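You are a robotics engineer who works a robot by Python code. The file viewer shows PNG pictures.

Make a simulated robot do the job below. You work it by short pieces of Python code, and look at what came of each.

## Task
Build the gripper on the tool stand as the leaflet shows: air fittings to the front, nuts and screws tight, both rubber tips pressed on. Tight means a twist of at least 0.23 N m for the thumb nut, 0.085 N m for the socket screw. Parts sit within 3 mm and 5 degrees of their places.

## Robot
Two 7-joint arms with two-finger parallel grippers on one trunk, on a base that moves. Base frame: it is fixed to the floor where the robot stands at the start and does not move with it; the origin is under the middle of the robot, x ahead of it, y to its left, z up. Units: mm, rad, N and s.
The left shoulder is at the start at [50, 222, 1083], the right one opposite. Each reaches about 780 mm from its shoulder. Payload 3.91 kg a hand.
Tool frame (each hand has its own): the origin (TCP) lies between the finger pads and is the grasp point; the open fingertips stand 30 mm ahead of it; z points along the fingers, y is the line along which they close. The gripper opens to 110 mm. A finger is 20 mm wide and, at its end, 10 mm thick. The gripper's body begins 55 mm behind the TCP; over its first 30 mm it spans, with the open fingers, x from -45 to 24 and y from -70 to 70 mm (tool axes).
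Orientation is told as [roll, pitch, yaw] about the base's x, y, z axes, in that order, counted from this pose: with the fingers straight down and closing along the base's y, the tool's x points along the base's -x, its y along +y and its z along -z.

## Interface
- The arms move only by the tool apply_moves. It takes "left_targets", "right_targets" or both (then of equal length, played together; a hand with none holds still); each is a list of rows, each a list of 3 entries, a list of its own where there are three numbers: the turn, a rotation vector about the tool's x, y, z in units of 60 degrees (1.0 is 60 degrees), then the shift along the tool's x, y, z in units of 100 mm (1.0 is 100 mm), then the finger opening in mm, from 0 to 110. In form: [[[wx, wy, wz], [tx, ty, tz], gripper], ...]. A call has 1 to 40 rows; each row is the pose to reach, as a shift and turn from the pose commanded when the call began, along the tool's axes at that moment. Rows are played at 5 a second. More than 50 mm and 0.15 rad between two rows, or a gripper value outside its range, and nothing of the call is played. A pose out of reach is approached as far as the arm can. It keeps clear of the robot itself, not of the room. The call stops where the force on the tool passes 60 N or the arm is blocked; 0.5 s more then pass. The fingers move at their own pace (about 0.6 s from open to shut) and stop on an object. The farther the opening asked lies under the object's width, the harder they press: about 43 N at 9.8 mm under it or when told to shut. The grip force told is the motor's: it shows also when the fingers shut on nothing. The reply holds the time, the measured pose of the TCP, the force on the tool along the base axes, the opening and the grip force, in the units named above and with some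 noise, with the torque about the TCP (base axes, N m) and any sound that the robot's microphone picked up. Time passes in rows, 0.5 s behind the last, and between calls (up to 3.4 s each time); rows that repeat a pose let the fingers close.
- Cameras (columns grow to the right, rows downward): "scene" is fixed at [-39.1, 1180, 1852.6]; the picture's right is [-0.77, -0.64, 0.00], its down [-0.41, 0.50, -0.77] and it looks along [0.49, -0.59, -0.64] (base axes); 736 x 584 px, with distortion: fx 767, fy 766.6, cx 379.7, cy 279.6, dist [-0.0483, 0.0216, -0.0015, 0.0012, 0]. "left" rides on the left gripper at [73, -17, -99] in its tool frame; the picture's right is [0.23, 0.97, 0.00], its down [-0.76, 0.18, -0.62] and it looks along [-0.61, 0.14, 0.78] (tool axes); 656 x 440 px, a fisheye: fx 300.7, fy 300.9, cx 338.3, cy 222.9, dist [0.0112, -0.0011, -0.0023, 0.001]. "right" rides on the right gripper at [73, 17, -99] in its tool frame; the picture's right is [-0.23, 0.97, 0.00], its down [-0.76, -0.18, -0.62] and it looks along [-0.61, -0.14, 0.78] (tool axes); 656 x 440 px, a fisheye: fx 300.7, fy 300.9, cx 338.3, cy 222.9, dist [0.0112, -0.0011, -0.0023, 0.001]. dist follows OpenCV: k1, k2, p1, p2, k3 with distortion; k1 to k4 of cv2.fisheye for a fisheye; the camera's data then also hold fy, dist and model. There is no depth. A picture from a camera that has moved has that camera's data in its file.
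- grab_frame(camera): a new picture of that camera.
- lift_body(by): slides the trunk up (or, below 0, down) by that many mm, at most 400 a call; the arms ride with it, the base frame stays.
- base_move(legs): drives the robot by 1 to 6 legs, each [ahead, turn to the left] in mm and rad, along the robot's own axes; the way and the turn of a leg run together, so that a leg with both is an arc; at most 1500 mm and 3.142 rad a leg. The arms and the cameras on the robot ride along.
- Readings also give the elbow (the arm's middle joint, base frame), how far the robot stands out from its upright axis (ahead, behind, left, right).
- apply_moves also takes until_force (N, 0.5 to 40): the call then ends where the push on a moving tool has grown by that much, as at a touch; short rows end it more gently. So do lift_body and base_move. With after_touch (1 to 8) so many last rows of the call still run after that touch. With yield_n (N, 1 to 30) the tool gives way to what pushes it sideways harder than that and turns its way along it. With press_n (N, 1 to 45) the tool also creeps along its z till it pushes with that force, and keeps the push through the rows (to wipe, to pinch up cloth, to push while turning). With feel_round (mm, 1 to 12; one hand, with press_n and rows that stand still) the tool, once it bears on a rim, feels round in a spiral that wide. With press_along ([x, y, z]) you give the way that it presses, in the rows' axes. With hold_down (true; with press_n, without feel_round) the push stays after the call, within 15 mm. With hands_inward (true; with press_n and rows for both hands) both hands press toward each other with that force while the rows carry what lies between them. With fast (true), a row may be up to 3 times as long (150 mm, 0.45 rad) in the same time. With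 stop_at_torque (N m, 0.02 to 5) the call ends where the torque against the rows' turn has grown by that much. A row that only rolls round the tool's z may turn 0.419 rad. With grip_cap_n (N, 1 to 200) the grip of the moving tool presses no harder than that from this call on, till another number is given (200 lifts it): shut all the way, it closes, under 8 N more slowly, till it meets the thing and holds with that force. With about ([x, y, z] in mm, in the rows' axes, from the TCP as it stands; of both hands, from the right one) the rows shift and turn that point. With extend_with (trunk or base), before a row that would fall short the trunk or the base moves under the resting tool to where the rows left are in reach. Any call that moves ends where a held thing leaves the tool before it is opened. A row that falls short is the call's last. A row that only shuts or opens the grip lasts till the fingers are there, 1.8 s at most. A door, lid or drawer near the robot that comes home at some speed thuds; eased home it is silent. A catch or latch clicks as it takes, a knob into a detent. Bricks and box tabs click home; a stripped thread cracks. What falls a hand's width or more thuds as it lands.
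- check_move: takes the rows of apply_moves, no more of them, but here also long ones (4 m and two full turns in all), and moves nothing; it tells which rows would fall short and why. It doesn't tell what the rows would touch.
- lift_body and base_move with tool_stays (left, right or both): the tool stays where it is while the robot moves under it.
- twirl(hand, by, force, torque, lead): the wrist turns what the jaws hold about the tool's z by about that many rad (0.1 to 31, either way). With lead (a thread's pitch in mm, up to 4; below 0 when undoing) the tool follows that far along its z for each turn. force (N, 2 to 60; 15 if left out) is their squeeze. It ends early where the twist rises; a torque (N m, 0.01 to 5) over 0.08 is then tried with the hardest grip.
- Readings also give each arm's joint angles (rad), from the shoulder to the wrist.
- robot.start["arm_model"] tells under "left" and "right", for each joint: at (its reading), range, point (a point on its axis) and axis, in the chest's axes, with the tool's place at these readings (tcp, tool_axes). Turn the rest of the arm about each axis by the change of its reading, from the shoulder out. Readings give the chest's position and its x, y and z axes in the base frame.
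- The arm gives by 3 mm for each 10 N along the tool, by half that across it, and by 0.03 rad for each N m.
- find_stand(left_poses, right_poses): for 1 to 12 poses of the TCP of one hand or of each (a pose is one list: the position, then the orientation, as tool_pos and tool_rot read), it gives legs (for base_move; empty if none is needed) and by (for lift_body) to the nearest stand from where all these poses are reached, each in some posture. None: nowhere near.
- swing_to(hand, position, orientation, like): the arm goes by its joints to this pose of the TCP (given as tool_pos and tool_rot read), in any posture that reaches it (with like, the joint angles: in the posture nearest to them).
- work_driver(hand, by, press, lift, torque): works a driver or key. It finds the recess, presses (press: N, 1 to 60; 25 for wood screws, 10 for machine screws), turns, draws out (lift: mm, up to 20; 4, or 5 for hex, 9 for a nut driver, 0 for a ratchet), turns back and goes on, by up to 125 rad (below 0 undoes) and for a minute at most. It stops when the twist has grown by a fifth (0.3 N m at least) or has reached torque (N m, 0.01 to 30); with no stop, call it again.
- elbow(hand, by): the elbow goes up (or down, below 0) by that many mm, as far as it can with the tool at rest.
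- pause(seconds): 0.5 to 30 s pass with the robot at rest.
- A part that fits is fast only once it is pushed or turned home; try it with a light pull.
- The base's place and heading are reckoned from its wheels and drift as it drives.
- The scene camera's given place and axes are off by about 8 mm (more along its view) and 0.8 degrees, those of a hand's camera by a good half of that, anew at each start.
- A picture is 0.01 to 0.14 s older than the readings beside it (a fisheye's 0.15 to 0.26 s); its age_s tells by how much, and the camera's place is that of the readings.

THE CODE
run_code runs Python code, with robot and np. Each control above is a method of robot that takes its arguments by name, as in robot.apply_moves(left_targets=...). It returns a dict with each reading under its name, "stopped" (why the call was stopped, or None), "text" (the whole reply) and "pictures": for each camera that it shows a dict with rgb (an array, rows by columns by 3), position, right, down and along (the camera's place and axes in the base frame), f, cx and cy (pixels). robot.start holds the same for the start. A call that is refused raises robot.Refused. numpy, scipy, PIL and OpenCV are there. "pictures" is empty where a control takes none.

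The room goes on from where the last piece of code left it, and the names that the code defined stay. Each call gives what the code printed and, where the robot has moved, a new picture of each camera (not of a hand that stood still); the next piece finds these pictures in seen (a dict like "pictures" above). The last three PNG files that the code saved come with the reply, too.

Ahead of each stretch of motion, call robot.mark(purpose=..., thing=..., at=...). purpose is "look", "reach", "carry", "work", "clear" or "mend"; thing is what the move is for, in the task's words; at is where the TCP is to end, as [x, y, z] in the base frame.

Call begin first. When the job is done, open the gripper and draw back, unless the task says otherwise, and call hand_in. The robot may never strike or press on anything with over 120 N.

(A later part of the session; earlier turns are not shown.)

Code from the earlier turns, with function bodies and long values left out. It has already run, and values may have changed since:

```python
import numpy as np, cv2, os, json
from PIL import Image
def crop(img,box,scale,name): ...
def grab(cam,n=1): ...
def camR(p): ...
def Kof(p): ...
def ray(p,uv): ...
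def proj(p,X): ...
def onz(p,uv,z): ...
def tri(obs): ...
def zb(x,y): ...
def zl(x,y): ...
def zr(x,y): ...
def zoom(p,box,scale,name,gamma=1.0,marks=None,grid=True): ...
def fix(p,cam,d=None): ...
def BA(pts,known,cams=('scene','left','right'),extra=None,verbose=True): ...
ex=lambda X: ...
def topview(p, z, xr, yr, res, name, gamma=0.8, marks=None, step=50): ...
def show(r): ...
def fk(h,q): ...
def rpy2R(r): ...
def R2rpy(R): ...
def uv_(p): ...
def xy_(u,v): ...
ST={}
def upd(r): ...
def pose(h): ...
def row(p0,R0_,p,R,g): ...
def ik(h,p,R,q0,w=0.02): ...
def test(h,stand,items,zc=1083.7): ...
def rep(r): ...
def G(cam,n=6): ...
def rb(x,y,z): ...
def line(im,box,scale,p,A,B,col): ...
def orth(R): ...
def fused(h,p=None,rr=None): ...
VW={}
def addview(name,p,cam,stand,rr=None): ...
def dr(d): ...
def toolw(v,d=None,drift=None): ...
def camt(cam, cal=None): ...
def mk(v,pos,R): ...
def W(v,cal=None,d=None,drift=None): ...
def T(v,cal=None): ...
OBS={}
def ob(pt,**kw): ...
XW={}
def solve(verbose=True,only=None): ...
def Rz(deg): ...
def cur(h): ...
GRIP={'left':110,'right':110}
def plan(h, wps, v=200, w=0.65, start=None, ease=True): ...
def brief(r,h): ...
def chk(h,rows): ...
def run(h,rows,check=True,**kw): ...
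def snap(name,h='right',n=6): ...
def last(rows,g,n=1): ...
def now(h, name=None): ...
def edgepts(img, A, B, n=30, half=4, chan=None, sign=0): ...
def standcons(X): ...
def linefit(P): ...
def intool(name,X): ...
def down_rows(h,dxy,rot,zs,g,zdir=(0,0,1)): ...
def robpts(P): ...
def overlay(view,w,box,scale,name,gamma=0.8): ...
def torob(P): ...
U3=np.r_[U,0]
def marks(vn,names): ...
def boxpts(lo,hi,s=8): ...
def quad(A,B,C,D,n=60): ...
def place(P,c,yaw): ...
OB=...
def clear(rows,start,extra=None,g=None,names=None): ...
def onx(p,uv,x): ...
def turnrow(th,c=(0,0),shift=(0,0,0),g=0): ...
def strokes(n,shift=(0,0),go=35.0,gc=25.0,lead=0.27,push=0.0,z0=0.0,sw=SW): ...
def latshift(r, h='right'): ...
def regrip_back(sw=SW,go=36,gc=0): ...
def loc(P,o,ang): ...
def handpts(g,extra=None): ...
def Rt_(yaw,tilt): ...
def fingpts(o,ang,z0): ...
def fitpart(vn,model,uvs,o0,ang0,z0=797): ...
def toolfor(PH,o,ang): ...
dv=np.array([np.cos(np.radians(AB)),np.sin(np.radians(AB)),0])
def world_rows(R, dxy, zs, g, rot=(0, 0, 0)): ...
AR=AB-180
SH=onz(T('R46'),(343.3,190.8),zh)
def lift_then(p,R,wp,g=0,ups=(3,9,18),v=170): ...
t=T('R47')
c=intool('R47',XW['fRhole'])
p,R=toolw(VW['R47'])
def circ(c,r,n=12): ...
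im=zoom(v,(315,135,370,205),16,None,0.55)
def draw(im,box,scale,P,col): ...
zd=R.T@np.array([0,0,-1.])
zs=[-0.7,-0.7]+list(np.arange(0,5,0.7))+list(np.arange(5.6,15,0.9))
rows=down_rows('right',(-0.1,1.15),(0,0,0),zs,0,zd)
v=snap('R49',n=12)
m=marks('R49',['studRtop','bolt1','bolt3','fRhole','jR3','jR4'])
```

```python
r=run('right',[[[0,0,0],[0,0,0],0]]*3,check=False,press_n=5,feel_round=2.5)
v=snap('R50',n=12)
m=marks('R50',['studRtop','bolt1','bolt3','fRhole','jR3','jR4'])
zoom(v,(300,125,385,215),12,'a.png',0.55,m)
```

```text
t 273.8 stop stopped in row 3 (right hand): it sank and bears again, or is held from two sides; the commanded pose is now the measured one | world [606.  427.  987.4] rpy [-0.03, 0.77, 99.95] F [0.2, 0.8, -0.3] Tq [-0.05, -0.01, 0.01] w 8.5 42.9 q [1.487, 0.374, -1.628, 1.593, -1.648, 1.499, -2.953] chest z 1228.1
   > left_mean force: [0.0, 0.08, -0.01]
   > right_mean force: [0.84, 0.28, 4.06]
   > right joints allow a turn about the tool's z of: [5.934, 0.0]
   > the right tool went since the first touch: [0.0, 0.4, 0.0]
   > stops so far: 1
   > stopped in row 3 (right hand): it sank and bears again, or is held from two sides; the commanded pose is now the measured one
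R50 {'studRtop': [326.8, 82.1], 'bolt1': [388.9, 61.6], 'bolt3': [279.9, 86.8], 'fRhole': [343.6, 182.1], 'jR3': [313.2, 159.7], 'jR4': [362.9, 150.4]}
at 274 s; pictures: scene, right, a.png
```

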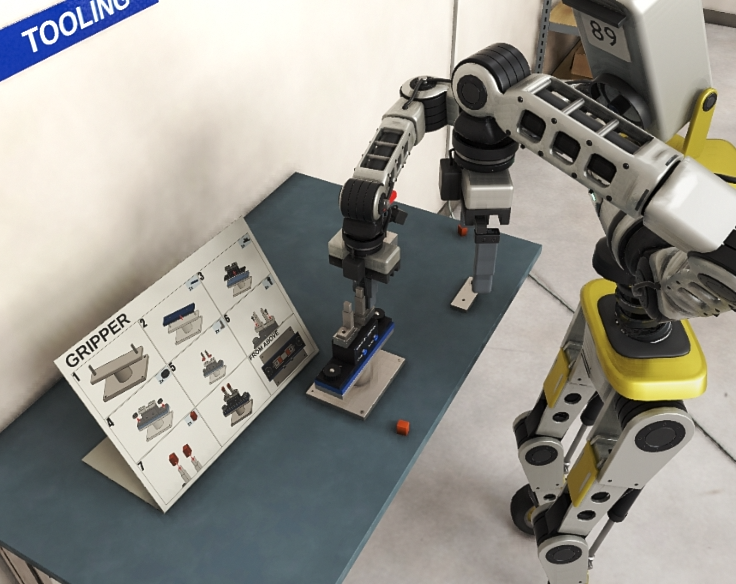

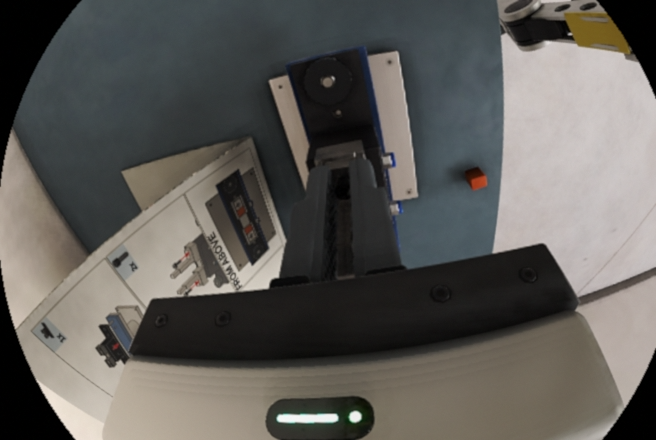

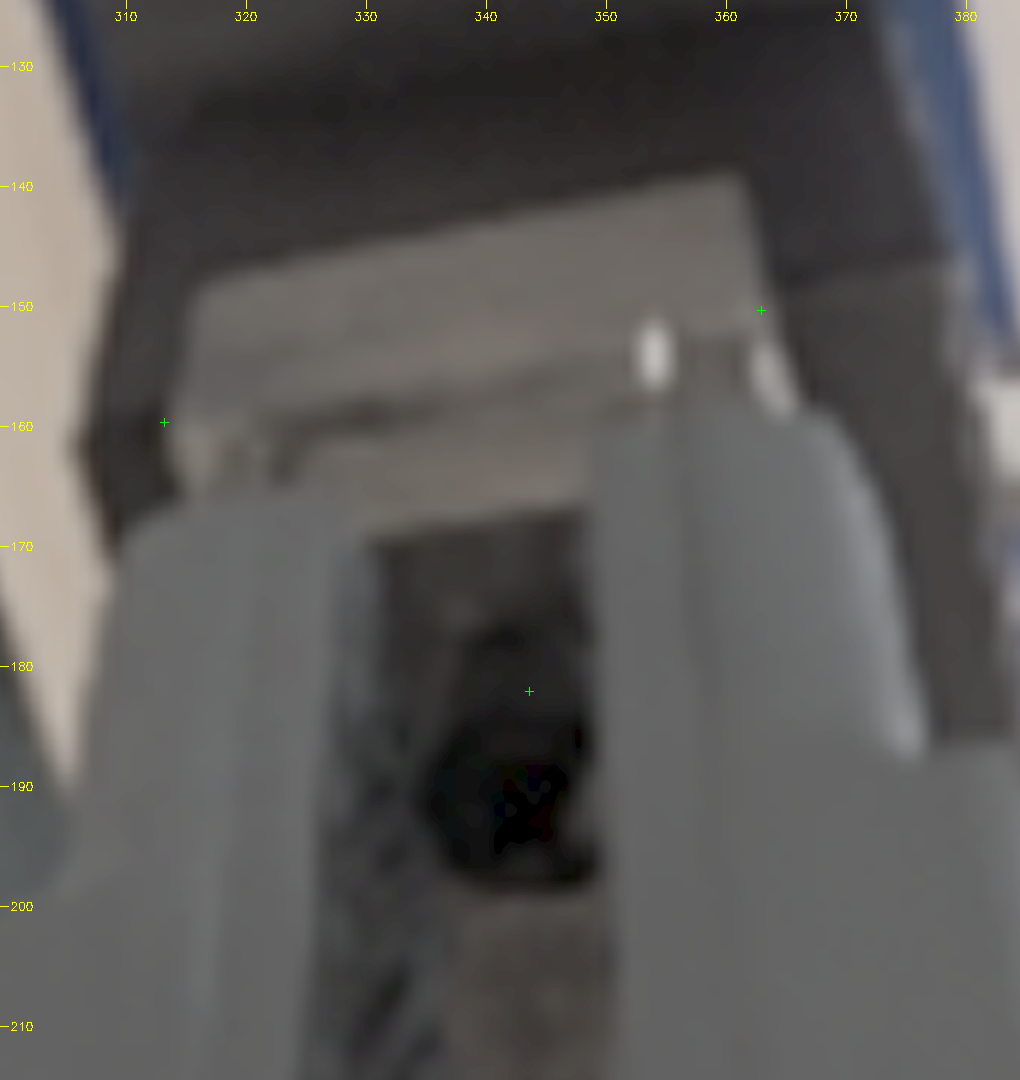

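```python
p,R=cur('right')
robot.mark(purpose='clear',thing='socket screw',at=(p-15*dv+[0,0,22]).tolist())
rows=[[[0,0,0],[0,0,0],22]]+[row(p,R,p-a*dv+[0,0,b],R,22) for a,b in((1,6),(6,16),(16,24))]
r=run('right',rows,check=False)
v=snap('R51',n=12)
zoom(v,(300,120,400,230),11,'a.png',0.55,marks('R51',['fRhole','jR3','jR4','studRtop','bolt1','bolt3','pinR']))
p,R=cur('right'); Rg=Rz(-25)
g=XW['scAtop']-Rg@np.array([-5,0,0]); g[2]=843.5
rows=plan('right',[([600,320,1000],Rz(62),24),([585,180,925],Rz(0),24),(g+[0,6,52],Rg,24),(g+[0,0,22],Rg,24)],v=180,w=0.7,start=(p,R))
clear(rows,(p,R)); print(chk('right',rows))
```

```text
t 275.9 stop None | world [ 608.9  412.5 1010.7] rpy [-0.01, 0.76, 100.03] F [-1.1, 0.2, 0.0] Tq [0.01, 0.01, 0.01] w 22.7 0.0 q [1.525, 0.428, -1.602, 1.667, -1.613, 1.538, -2.941] chest z 1228.2
   > right joints allow a turn about the tool's z of: [5.934, 0.0]
   > stops so far: 1
R51 {'fRhole': [348.4, 182.8], 'jR3': [322.5, 163.7], 'jR4': [364.8, 156.0], 'studRtop': [333.1, 95.3], 'bolt1': [387.8, 72.8], 'bolt3': [288.3, 95.3], 'pinR': [342.1, 121.0]}
clearance 18 {'leaflet': (155, 0), 'key': (138, 16), 'stand': (79, 2), 'body': (35, 0), 'nuts': (75, 3), 'fL': (67, 0), 'fR': (26, 0)}
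every row is in reach
at 276 s; pictures: scene, right, a.png
```

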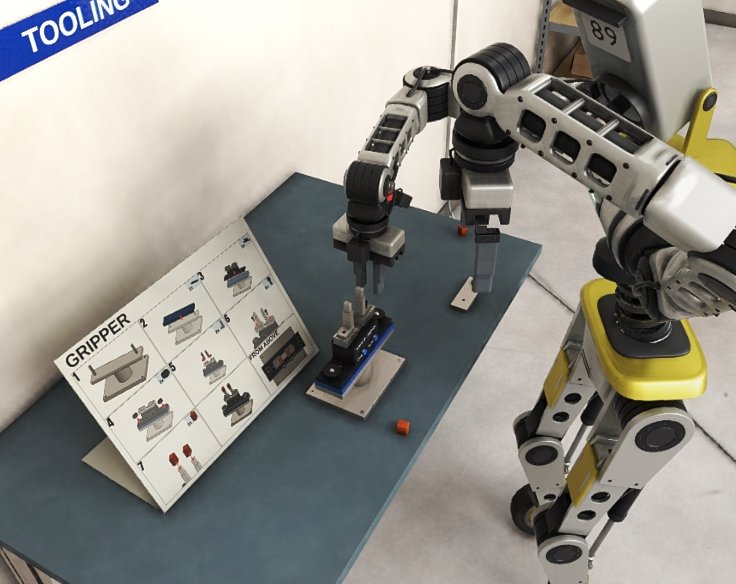

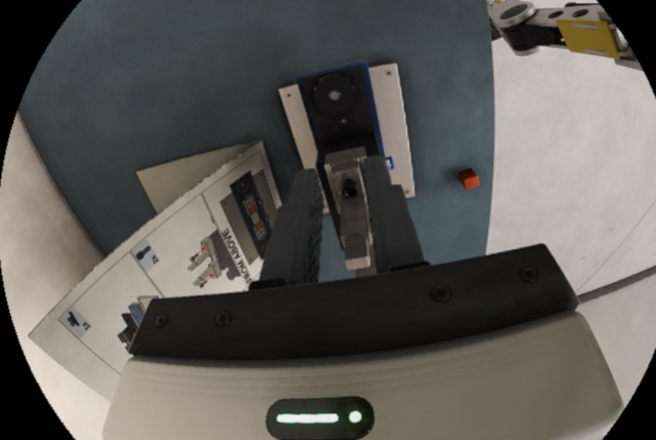

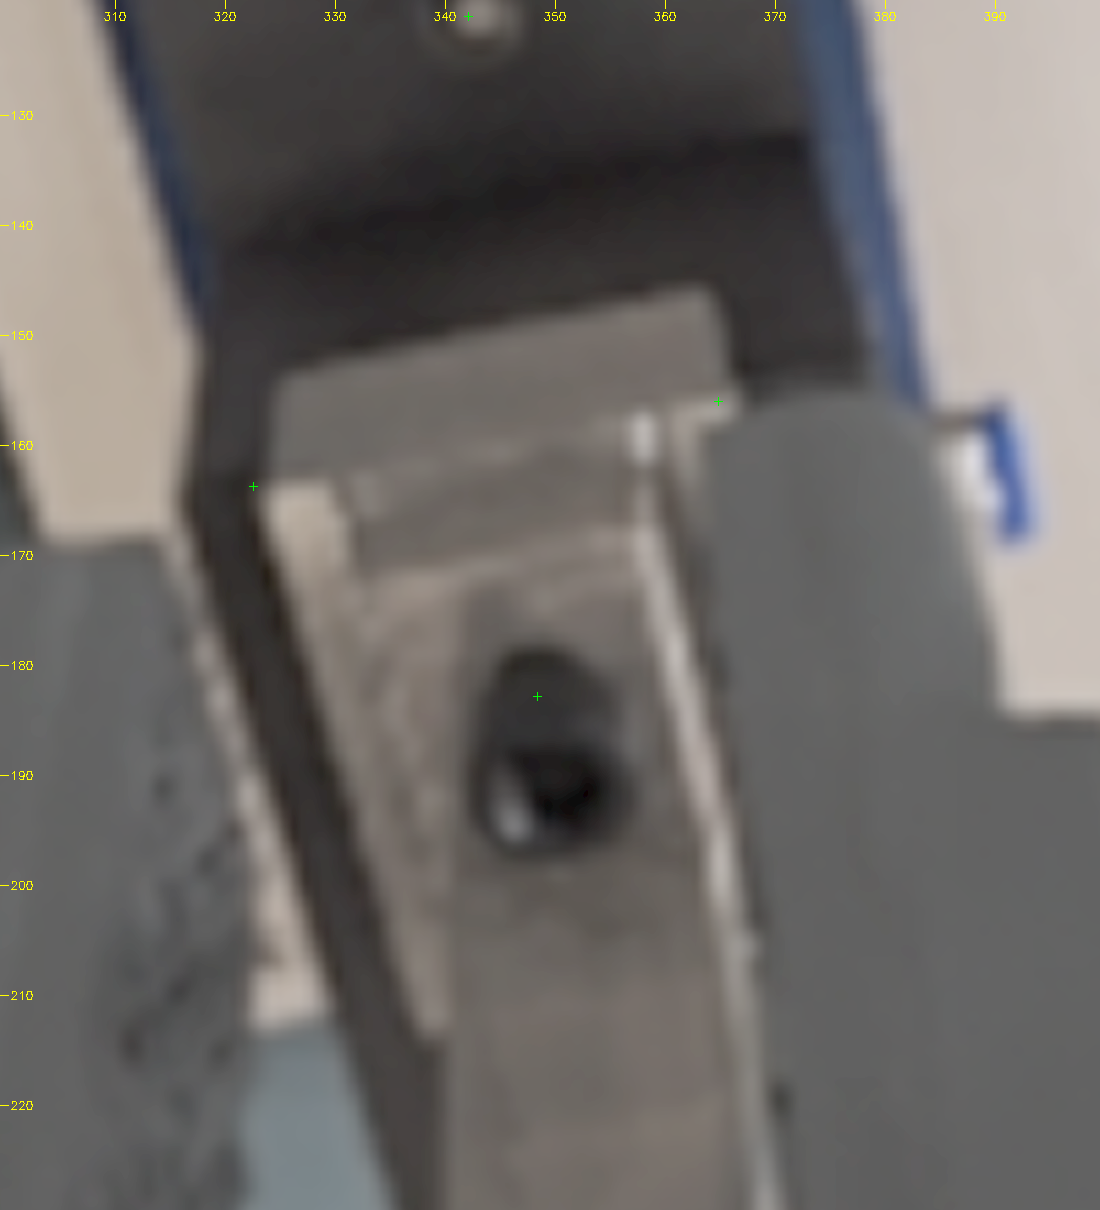

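```python
robot.mark(purpose='reach',thing='socket screw',at=g.tolist())
r=run('right',rows)
v=snap('R52',n=12)
m=marks('R52',['scAtop','hold1','hold2','hold3','hold4'])
zoom(v,(260,60,430,240),6.5,'a.png',0.6,m)
```

```text
t 279.8 stop None | world [569.7 121.1 864.1] rpy [0.17, 0.12, -25.1] F [0.6, 0.7, 0.5] Tq [-0.01, -0.01, -0.02] w 23.7 0.0 q [1.047, 1.316, -1.861, 2.416, -2.299, 1.18, -0.728] chest z 1228.2
   > right joints allow a turn about the tool's z of: [3.84, -2.269]
   > stops so far: 1
R52 {'scAtop': [346.9, 173.4], 'hold1': [295.9, 174.1], 'hold2': [419.6, 47.8], 'hold3': [463.5, 96.6], 'hold4': [341.1, 207.0]}
at 280 s; pictures: scene, right, a.png
```

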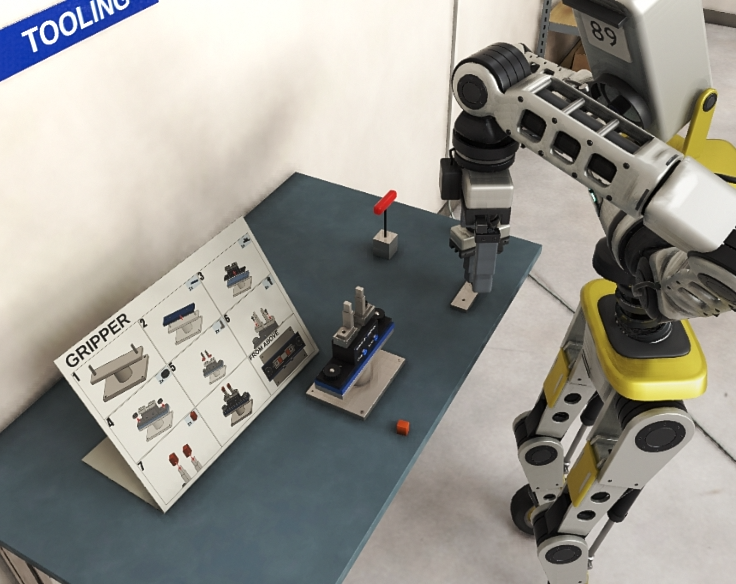

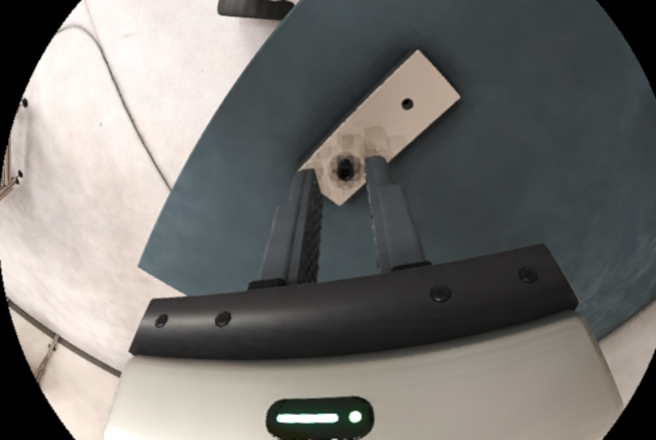

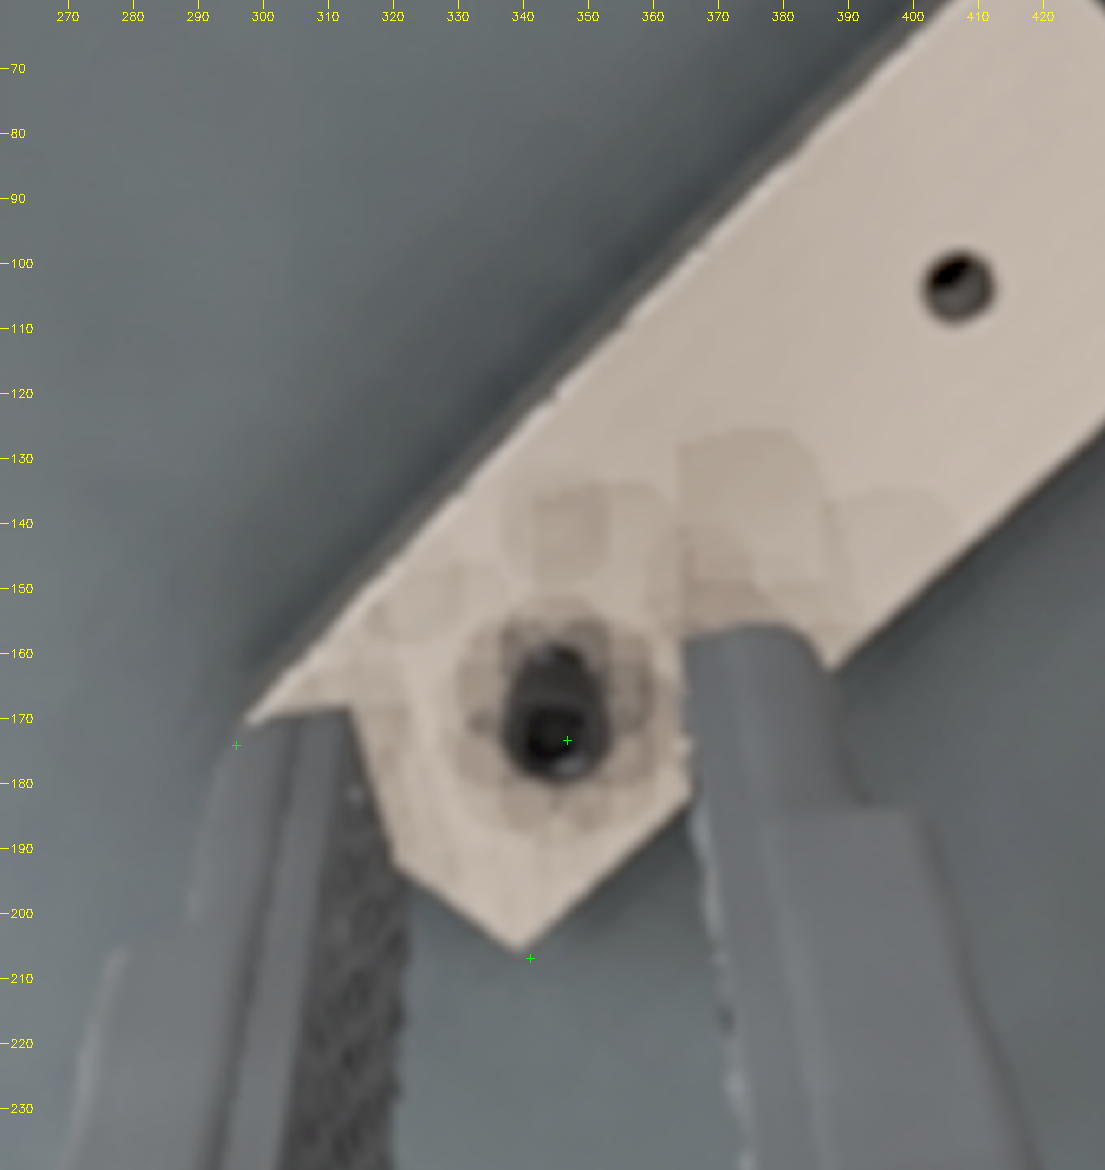

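```python
p,R=toolw(VW['R52']); c=onz(T('R52'),(345.3,173),p[2]-XW['scAtop'][2]); print(c)
dz=c[2]-24.0
rows=down_rows('right',(c[0]+5,c[1]+0.5),(0,0,0),[dz*0.35,dz*0.7,dz*0.92,dz],20)
rows+=last(rows,20)+last(rows,0)
r=run('right',rows)
v=snap('R53',n=12)
zoom(v,(290,140,400,230),11,'a.png',0.6,marks('R53',['scAtop']))
```

```text
[-4.3  0.8 44.5]
t 281.4 stop None | world [569.6 123.7 844.8] rpy [0.17, 0.15, -25.09] F [0.2, -0.3, 0.6] Tq [-0.01, 0.03, 0.01] w 8.7 42.5 q [1.005, 1.269, -1.873, 2.356, -2.342, 1.143, -0.71] chest z 1228.2
   > left_mean force: [0.0, -0.37, 0.17]
   > right_mean force: [0.05, -0.24, -0.03]
   > right joints allow a turn about the tool's z of: [3.84, -2.443]
   > stops so far: 1
R53 {'scAtop': [343.7, 195.8]}
at 281 s; pictures: scene, right, a.png
```

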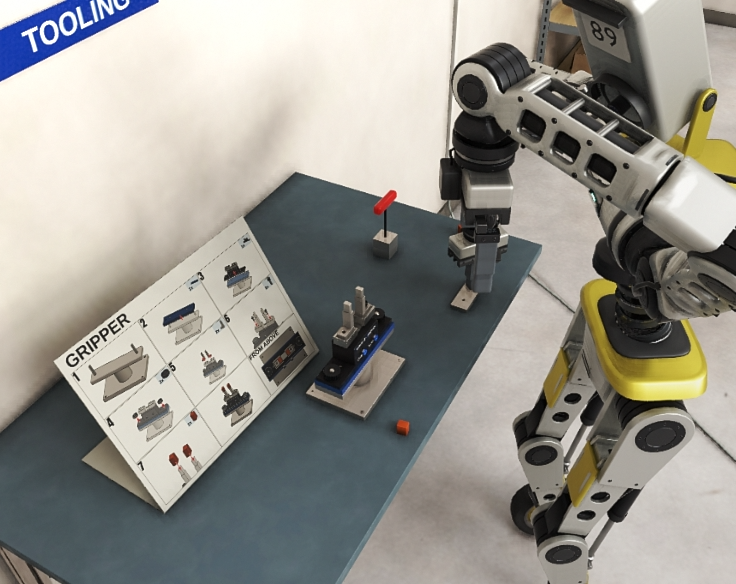

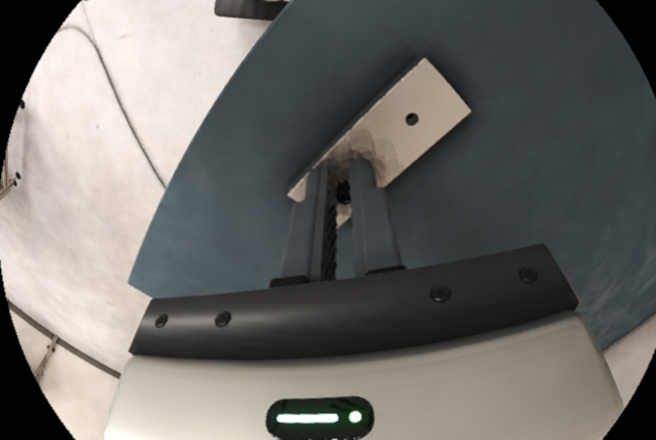

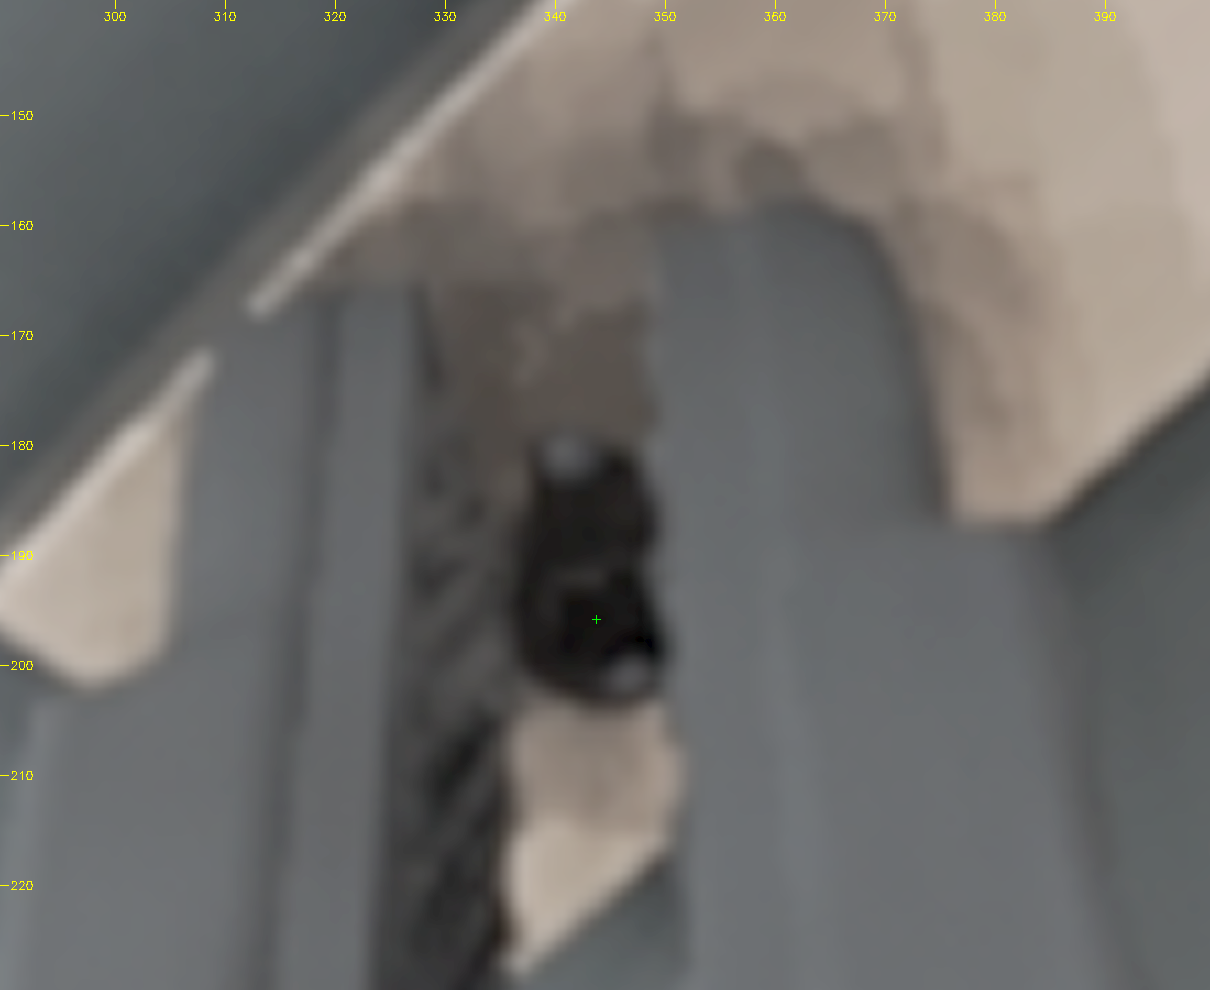

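```python
p,R=toolw(VW['R53']); zh=p[2]-XW['scAtop'][2]; SH=onz(T('R53'),(344.2,196.2),zh); print(p,SH)
scrP=boxpts([-4.3,-4.3,0],[4.3,4.3,5],2)+SH; scrP=np.r_[scrP,boxpts([-2.5,-2.5,5],[2.5,2.5,22],2)+SH]
Rg=Rz(-79.4); tg=XW['fLhole']-Rg@(SH+[0,0,21.7])+[0,0,6]
rows=lift_then(p,R,[(p+[-2,6,70],Rz(-30),0),([545,330,1010],Rz(-55),0),([540,480,1035],Rz(-74),0),(tg+18*dv-10*U3+[0,0,20],Rg,0),(tg+1*dv,Rg,0)],v=180)
clear(rows,(p,R),scrP,9)
robot.mark(purpose='carry',thing='socket screw',at=(tg-[0,0,18]).tolist())
r=run('right',rows)
v=snap('R54',n=12)
m=marks('R54',['studLtop','bolt2','bolt4','fLhole','jL3','jL4','pinL'])
zoom(v,(260,30,410,210),7,'a.png',0.6,m)
zoom(v,(315,135,370,210),15,'b.png',0.55,m)
```

```text
[569.  123.9 844.4] [-6.4 -0.5 24.9]
clearance 20 {'leaflet': (154, 19), 'key': (138, 3), 'stand': (69, 19), 'body': (13, 19), 'nuts': (64, 19), 'fL': (6, 19), 'fR': (40, 14)}
NOT RUN right hand would fall short: row 6, 7 (row 6: joint 4 at its end (1 is at the shoulder); short by 25.0 mm and 0.07 rad; another posture of the arm reaches the last pose; with extend_with the robot looks for a place from which the rows are in reach)
R54 {'studLtop': [838.2, -9.6], 'bolt2': [729.4, -85.4], 'bolt4': [754.2, 19.9], 'fLhole': [900.0, 41.2], 'jL3': [888.6, 47.3], 'jL4': [895.5, 9.2], 'pinL': [816.6, -2.9]}
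at 281 s; pictures: scene, a.png, b.png
```

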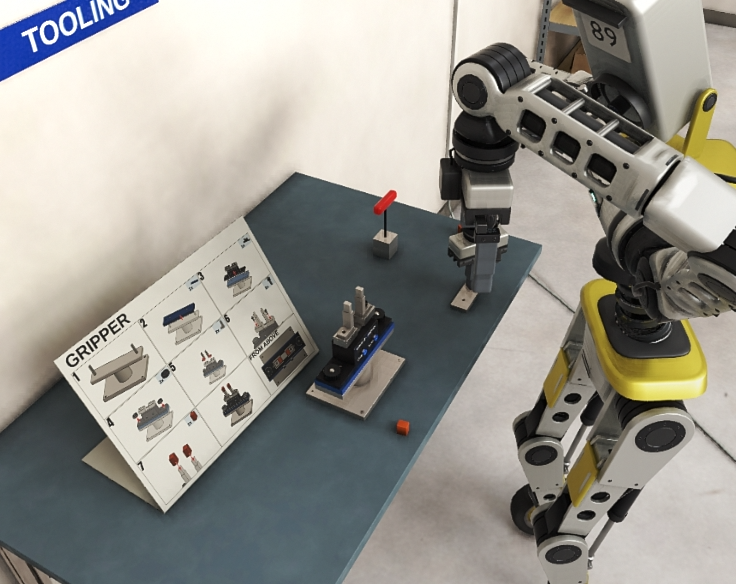

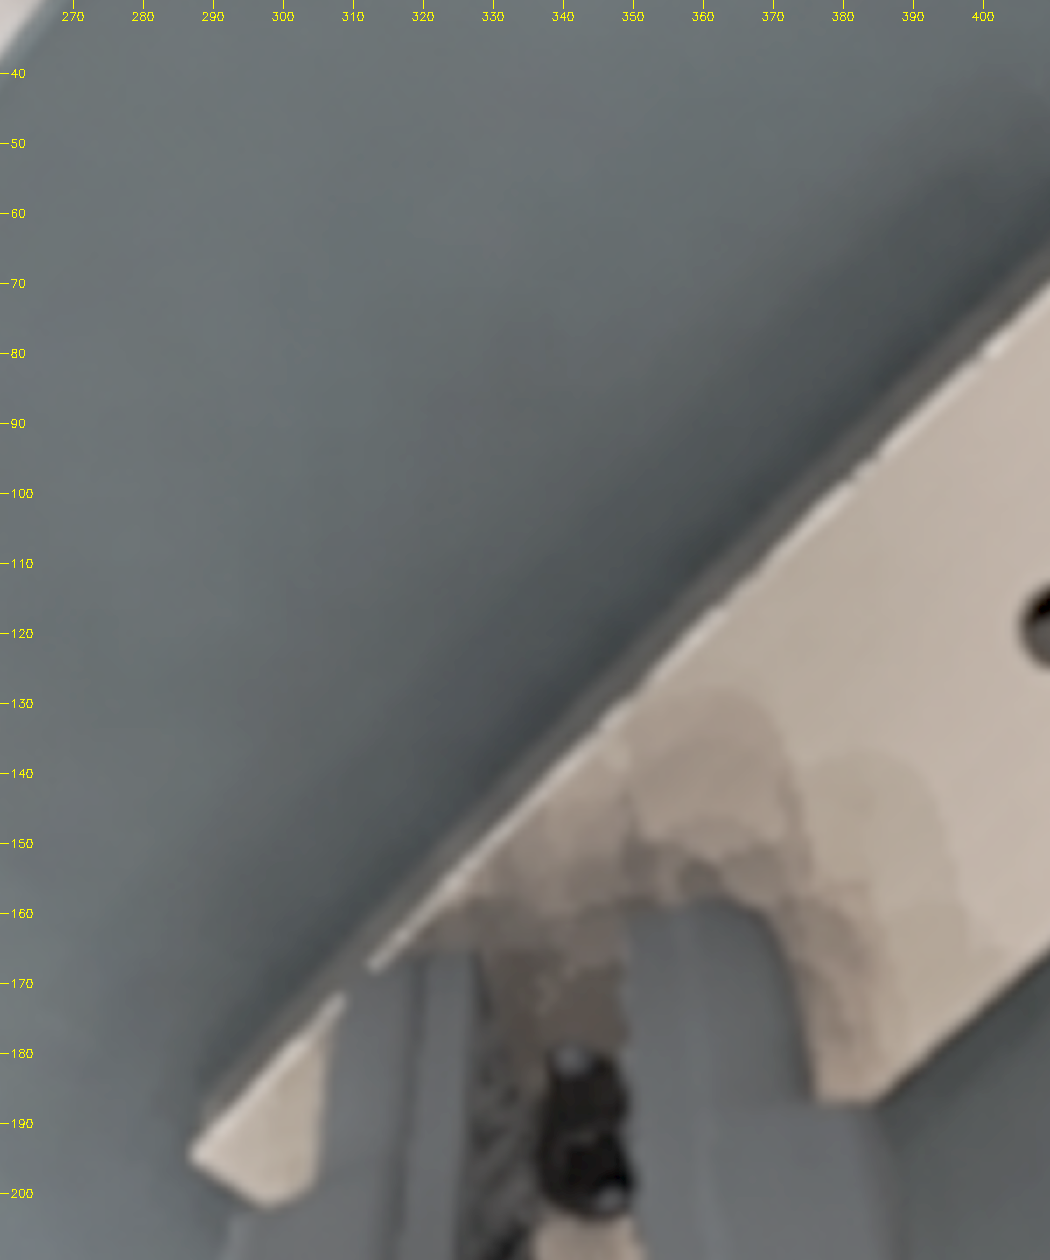

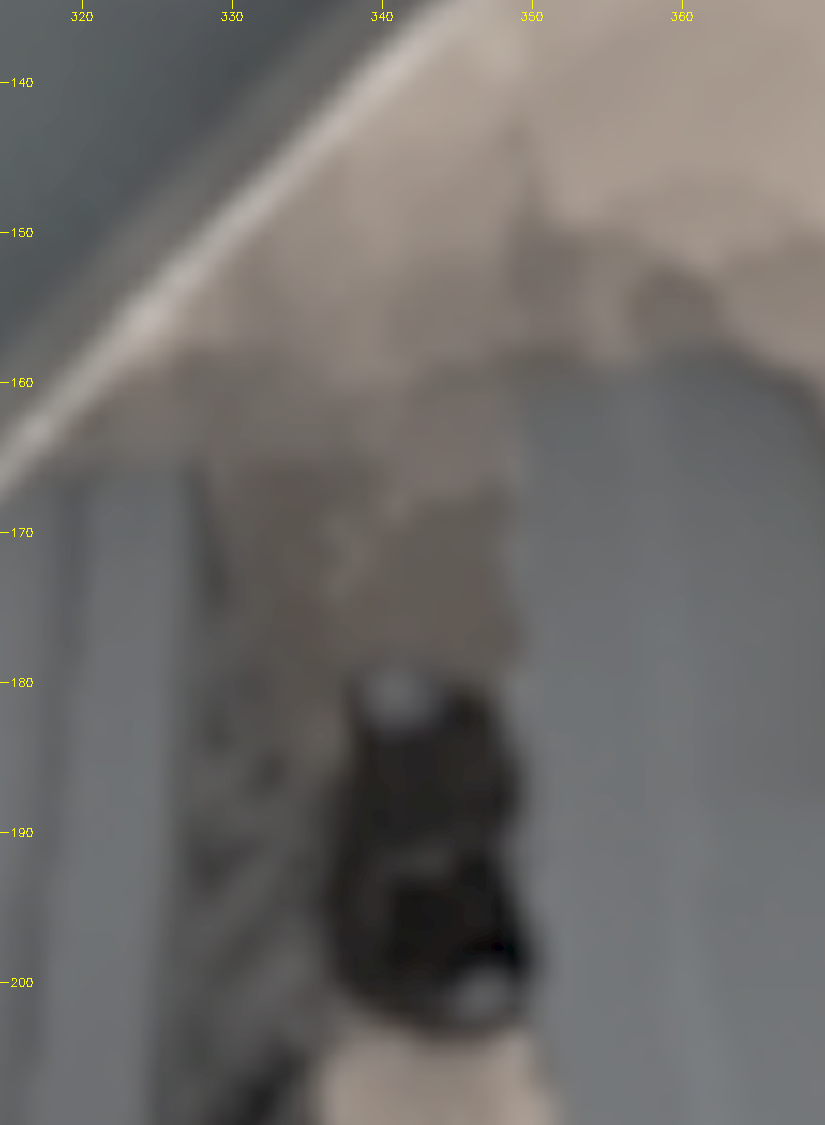

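```python
del VW['R54']
rows=lift_then(p,R,[([592,160,895],Rz(-30),0),([580,315,1000],Rz(-55),0),([542,470,1035],Rz(-74),0),(tg+18*dv-12*U3+[0,0,20],Rg,0),(tg+1*dv,Rg,0)],v=180)
clear(rows,(p,R),scrP,9)
r=run('right',rows)
if r:
    v=snap('R54',n=12)
    m=marks('R54',['studLtop','bolt2','bolt4','fLhole','jL3','jL4','pinL'])
    zoom(v,(260,30,410,210),7,'a.png',0.6,m)
    zoom(v,(315,135,370,210),15,'b.png',0.55,m)
```

```text
clearance 18 {'leaflet': (154, 17), 'key': (114, 4), 'stand': (69, 17), 'body': (13, 17), 'nuts': (64, 17), 'fL': (6, 17), 'fR': (37, 12)}
t 285.4 stop None | world [ 591.8  510.2 1004.7] rpy [0.01, -0.11, -79.44] F [-0.2, -0.4, 0.1] Tq [0.03, 0.01, 0.01] w 8.7 42.7 q [1.424, 0.084, -1.473, 1.203, -1.738, 1.599, 0.061] chest z 1232.3
   > right joints allow a turn about the tool's z of: [2.967, -2.967]
   > stops so far: 1
R54 {'studLtop': [328.1, 80.9], 'bolt2': [282.7, 83.8], 'bolt4': [386.2, 61.0], 'fLhole': [342.6, 172.8], 'jL3': [361.2, 142.8], 'jL4': [315.6, 151.6], 'pinL': [336.9, 109.8]}
at 285 s; pictures: scene, right, a.png, b.png
```

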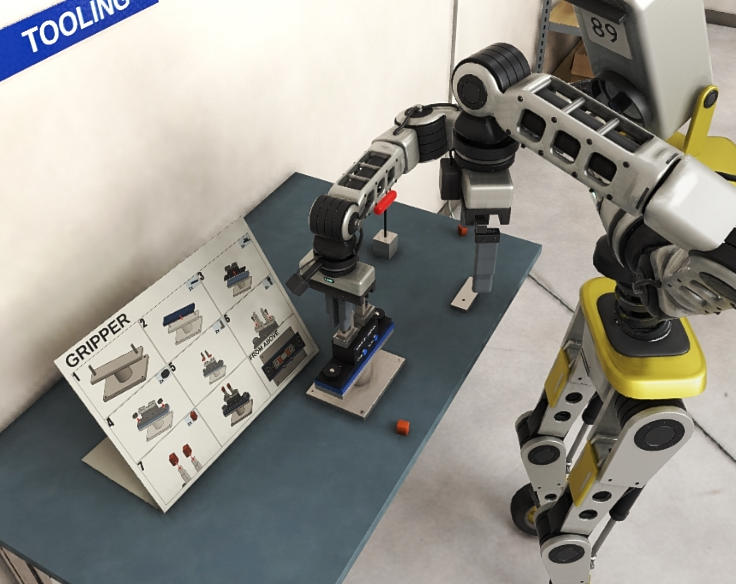

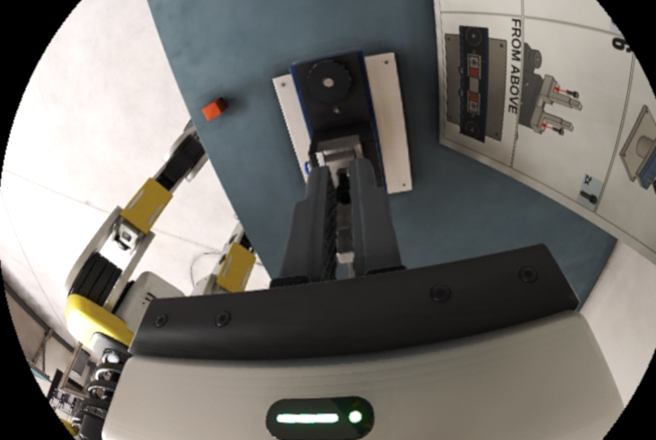

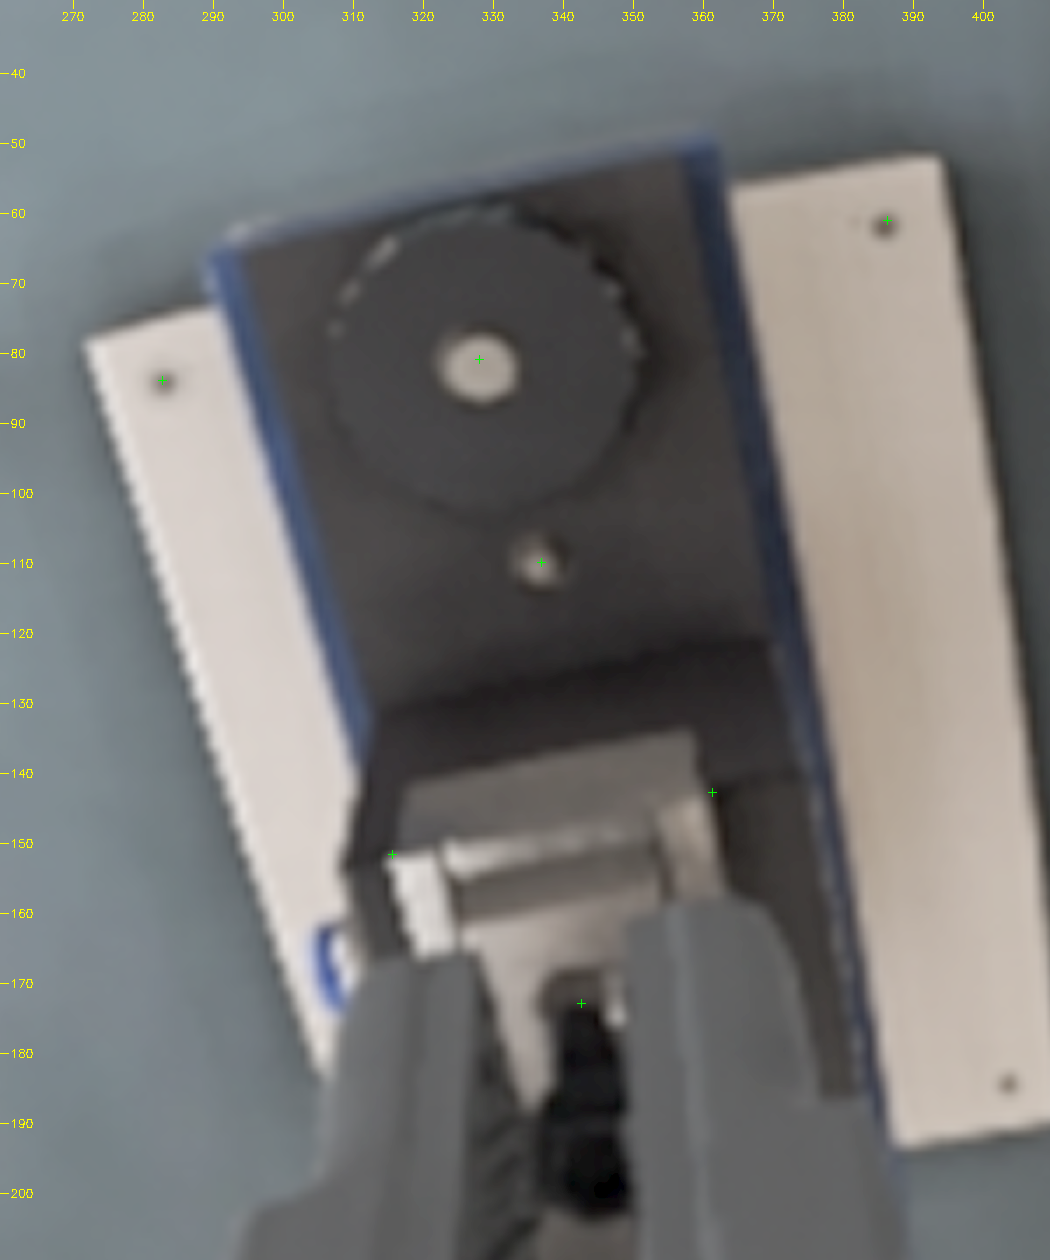

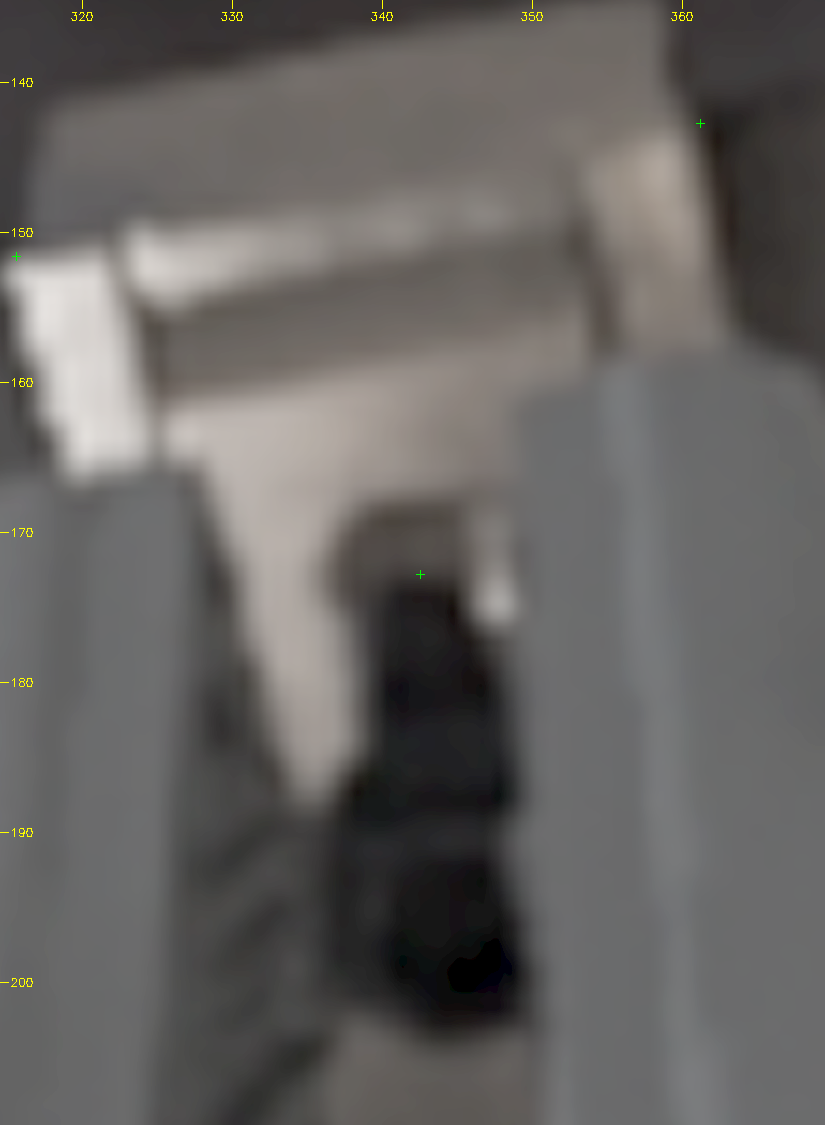

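```python
print(cur('right'))
print(ST, GRIP)
print(OB)
```

```text
(array([ 591.8,  510.2, 1004.7]), array([[-0.2,  1. ,  0. ],
       [ 1. ,  0.2, -0. ],
       [-0. ,  0. , -1. ]]))
{'stopped': None, 'clock': 285.4, 'left_tool_pos': [309.6, 565.7, 1327.2], 'left_tool_rot': [0.0, -0.001, 0.709], 'left_wrist_force': [-0.6, 0.2, -0.9], 'left_wrist_torque': [-0.01, -0.01, 0.02], 'left_gripper_width': 110.1, 'left_finger_force': 0.1, 'left_joint angles': [-0.201, 2.332, 0.826, 1.81, -0.696, 1.787, -2.393], 'left_elbow': [30.1, 560.8, 1439.6], 'right_tool_pos': [587.9, 506.3, 1004.5], 'right_tool_rot': [0.0, -0.002, -1.385], 'right_wrist_force': [-0.2, -0.4, 0.1], 'right_wrist_torque': [0.03, 0.01, 0.01], 'right_gripper_width': 8.7, 'right_finger_force': 42.7, 'right_joint angles': [1.424, 0.084, -1.473, 1.203, -1.738, 1.599, 0.061], 'right_elbow': [639.7, 220.5, 1191.2], 'trunk travel left (down, up)': [-470.0, 12.0], 'robot x, y, heading': [229.3, 167.6, 0.711], 'stands out': [568.0, 293.0, 502.0, 293.0], 'chest position': [228.4, 170.9, 1232.3], 'chest axes': [[0.7592, 0.6508, 0.0], [-0.6508, 0.7592, -0.0001], [-0.0001, 0.0001, 1.0]], 'arm_model': {'left': {'at': [-0.1974, 2.3459, 0.83357, 1.77954, -0.68626, 1.80921, -2.40122], 'range': [[-1.15192, 2.96706], [-0.40143, 2.56563], [-2.56563, 2.56563], [0.03491, 2.51327], [-2.86234, 2.86234], [-2.00713, 2.00713], [-3.00197, 3.00197]], 'point': [[50.0, 157.8, 0.0], [50.0, 222.2, 0.0], [62.3, 286.0, 61.3], [106.1, 424.5, 211.9], [178.1, 376.0, 248.7], [318.7, 247.7, 295.0], [318.7, 247.7, 240.0]], 'axis': [[0.0, -1.0, 0.0], [0.9806, 0.0, -0.1962], [-0.1373, -0.7144, -0.6862], [0.6317, 0.4704, -0.6162], [-0.718, 0.6548, -0.2362], [0.674, 0.7388, -0.0006], [0.0004, 0.0004, 1.0]], 'slides': [False, False, False, False, False, False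, False], 'tcp': [318.7, 247.6, 105.0], 'tool_axes': [[-1.0, -0.0008, 0.0004], [-0.0008, 1.0, -0.0004], [-0.0004, -0.0004, -1.0]]}, 'right': {'at': [2.16595, 0.48433, -1.48528, 1.54933, -1.02398, 1.91881, -1.95337], 'range': [[-1.15192, 2.96706], [-0.40143, 2.56563], [-2.56563, 2.56563], [0.03491, 2.51327], [-2.86234, 2.86234], [-2.00713, 2.00713], [-3.00197, 3.00197]], 'point': [[50.0, -157.8, 0.0], [50.0, -222.2, 0.0], [115.4, -263.8, 44.3], [274.8, -343.2, 154.3], [321.7, -272.5, 195.5], [390.6, -101.8, 262.4], [390.7, -101.8, 207.4]], 'axis': [[0.0, -1.0, 0.0], [0.5607, 0.0, -0.828], [0.7328, -0.4656, 0.4962], [-0.5916, -0.0757, 0.8027], [0.3518, 0.8715, 0.3415], [-0.9272, 0.3745, -0.0004], [0.0005, 0.0003, -1.0]], 'slides': [False, False, False, False, False, False, False], 'tcp': [390.7, -101.8, 72.4], 'tool_axes': [[-1.0, 0.0013, -0.0005], [0.0013, 1.0, 0.0003], [0.0005, 0.0003, -1.0]]}}, "right joints allow a turn about the tool's z of": [2.967, -2.967], 'left_mean force': [0.0, -0.37, 0.17], 'right_mean force': [0.05, -0.24, -0.03], 'stopped in row 22 (right hand)': "the force on the tool changed by as much as was asked; the commanded pose now lies on the row's line, as far along as the tool got", 'stops so far': 1, 'stopped in leg 1': "the robot was blocked (the scanner: something stands in the base's way); the commanded pose is now the measured one", 'stopped in row 24 (right hand)': "the force on the tool changed by as much as was asked; the commanded pose now lies on the row's line, as far along as the tool got", 'stopped in row 5 (right hand)': 'the torque grew by the amount asked; the commanded pose is now the measured one', 'stopped in row 14 (right hand)': "the force on the tool changed by as much as was asked; the commanded pose now lies on the row's line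, as far along as the tool got", 'stopped in row 6 (right hand)': 'the torque grew by the amount asked; the commanded pose is now the measured one', 'stopped in row 15 (right hand)': "the force on the tool changed by as much as was asked; the commanded pose now lies on the row's line, as far along as the tool got", 'stopped in row 10 (right hand)': "the force on the tool changed by as much as was asked; the commanded pose now lies on the row's line, as far along as the tool got", 'stopped in row 8 (right hand)': "the force on the tool changed by as much as was asked; the commanded pose now lies on the row's line, as far along as the tool got", 'the right tool went since the first touch': [0.0, 0.4, 0.0], 'stopped in row 3 (right hand)': 'it sank and bears again, or is held from two sides; the commanded pose is now the measured one'} {'left': 110, 'right': 0.0}
{'leaflet': array([[ 700.5,  457.3,  802.2],
       [ 699.6,  464.4,  802.2],
       [ 698.7,  471.5,  802.2],
       ...,
       [ 798.9,  870.4, 1061.3],
       [ 797.6,  881.1, 1061.3],
       [ 796.2,  891.8, 1061.3]], shape=(6800, 3)), 'key': array([[793.9,  95.3, 910. ],
       [793.9,  95.3, 915. ],
       [793.9,  95.3, 920. ],
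       ...,
       [797.2, 140.8, 893. ],
       [797.2, 140.8, 901.5],
       [797.2, 140.8, 910. ]], shape=(518, 3)), 'stand': array([[589.6, 366.5, 850. ],
       [589.6, 366.5, 855. ],
       [589.6, 366.5, 860. ],
       ...,
       [617.2, 392.3, 893. ],
       [617.2, 392.3, 896. ],
       [617.2, 392.3, 899. ]], shape=(1476, 3)), 'body': array([[594.4, 369. , 875. ],
       [594.4, 369. , 879. ],
       [594.4, 369. , 883. ],
       ...,
       [571.7, 487.8, 902. ],
       [571.7, 487.8, 906. ],
       [571.7, 487.8, 910. ]], shape=(5026, 3)), 'nuts': array([[571.9, 527.2, 883. ],
       [571.9, 527.2, 886.4],
       [571.9, 527.2, 889.8],
       ...,
       [626.1, 405.4, 893.2],
       [626.1, 405.4, 896.6],
       [626.1, 405.4, 900. ]], shape=(804, 3)), 'fL': array([[ 604. ,  483.5,  943. ],
       [ 604. ,  483.5,  945. ],
       [ 604. ,  483.5,  947. ],
       ...,
       [ 588.6,  489.7, 1002. ],
       [ 588.6,  489.7, 1004. ],
       [ 588.6,  489.7, 1006. ]], shape=(1226, 3)), 'fR': array([[ 594. ,  449.3,  943. ],
       [ 594. ,  449.3,  945. ],
       [ 594. ,  449.3,  947. ],
       ...,
       [ 609.4,  443. , 1002. ],
       [ 609.4,  443. , 1004. ],
       [ 609.4,  443. , 1006. ]], shape=(1226, 3))}
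at 285 s; pictures: none, as the robot has not moved
```

```python
print(OBS.get('fLhole'))
ob('studLtop',R54=(328.3,82.2));ob('bolt2',R54=(282.9,84.2));ob('bolt4',R54=(386,61.8));ob('bolt3',R54=(403.7,184.4));ob('pinL',R54=(336.5,110.3));ob('jL4',R54=(315,152));ob('jL3',R54=(360,143))
ob('fLhole',R54=(341.8,172.8))
solve(only=['fLhole','fRhole','tenL','tenR'])
print(intool('R54',XW['fLhole']), SH)
tip=np.array(SH)+[0,0,21.7]
m=[proj(T('R54'),tip),proj(W('R54'),XW['fLhole']),proj(T('R54'),np.array(SH))]
print(m)
zoom(VW['R54']['rgb'] if 'rgb' in VW['R54'] else VW['R54']['img'],(300,130,390,220),9,'z1.png',0.7,m)
```

```text
{'R38': array([344.3, 138.5]), 'R37': array([337.5, 152.9]), 'S0': array([343.3, 331.2])}
cost 126.1 480
scene [-0.46, 0.22, 0.53] [ 1.8 -0.6 -1.1] 
left [0.02, 0.2, -0.02] [-1.3 -1.5  4.7] [ 71.2 -17.9 -94. ]
right [0.13, 0.23, -0.64] [-2.4  0.2 -2. ] [  74.8   14.9 -100.3]
drift {1: [2.7709, 3.0466, 0.0013], 2: [5.4268, 5.8199, 0.0005], 3: [4.0607, 3.7777, -0.0017]}
studLtop [583.6 545.  900.1] {'S0': [-0.2, -1.1]}
jR1 [588.1 451.9 946.2] {'R15': [-0.1, -1.1]}
jR2 [614.1 456.8 945.9] {'R15': [1.0, 0.2]}
jR3 [621.  419.5 946.2] {'R12': [-0.2, -1.1]}
fLhole [591.6 502.7 952.8] {}
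fRhole [605.5 429.8 952.9] {}
tenL [ 594.7  487.  1005.3] {}
tenR [ 602.4  446.  1005.6] {}
tool [('L0', [1.2, -0.1]), ('L0', [-0.2, -0.4]), ('L0', [-1.1, 0.1]), ('R1', [0.2, -1.1]), ('R1', [0.9, 1.6]), ('R1', [-0.9, -0.6]), ('R1', [-1.1, 0.7]), ('R2', [0.5, -0.4]), ('R2', [1.2, 1.7]), ('R2', [-1.2, -0.1]), ('R2', [-0.5, 1.8])]
[-7.8 -1.8 51.7] [-6.4 -0.5 24.9]
[array([343.7, 174.9]), array([341.9, 173. ]), array([344.2, 196.2])]
at 285 s; pictures: z1.png
```

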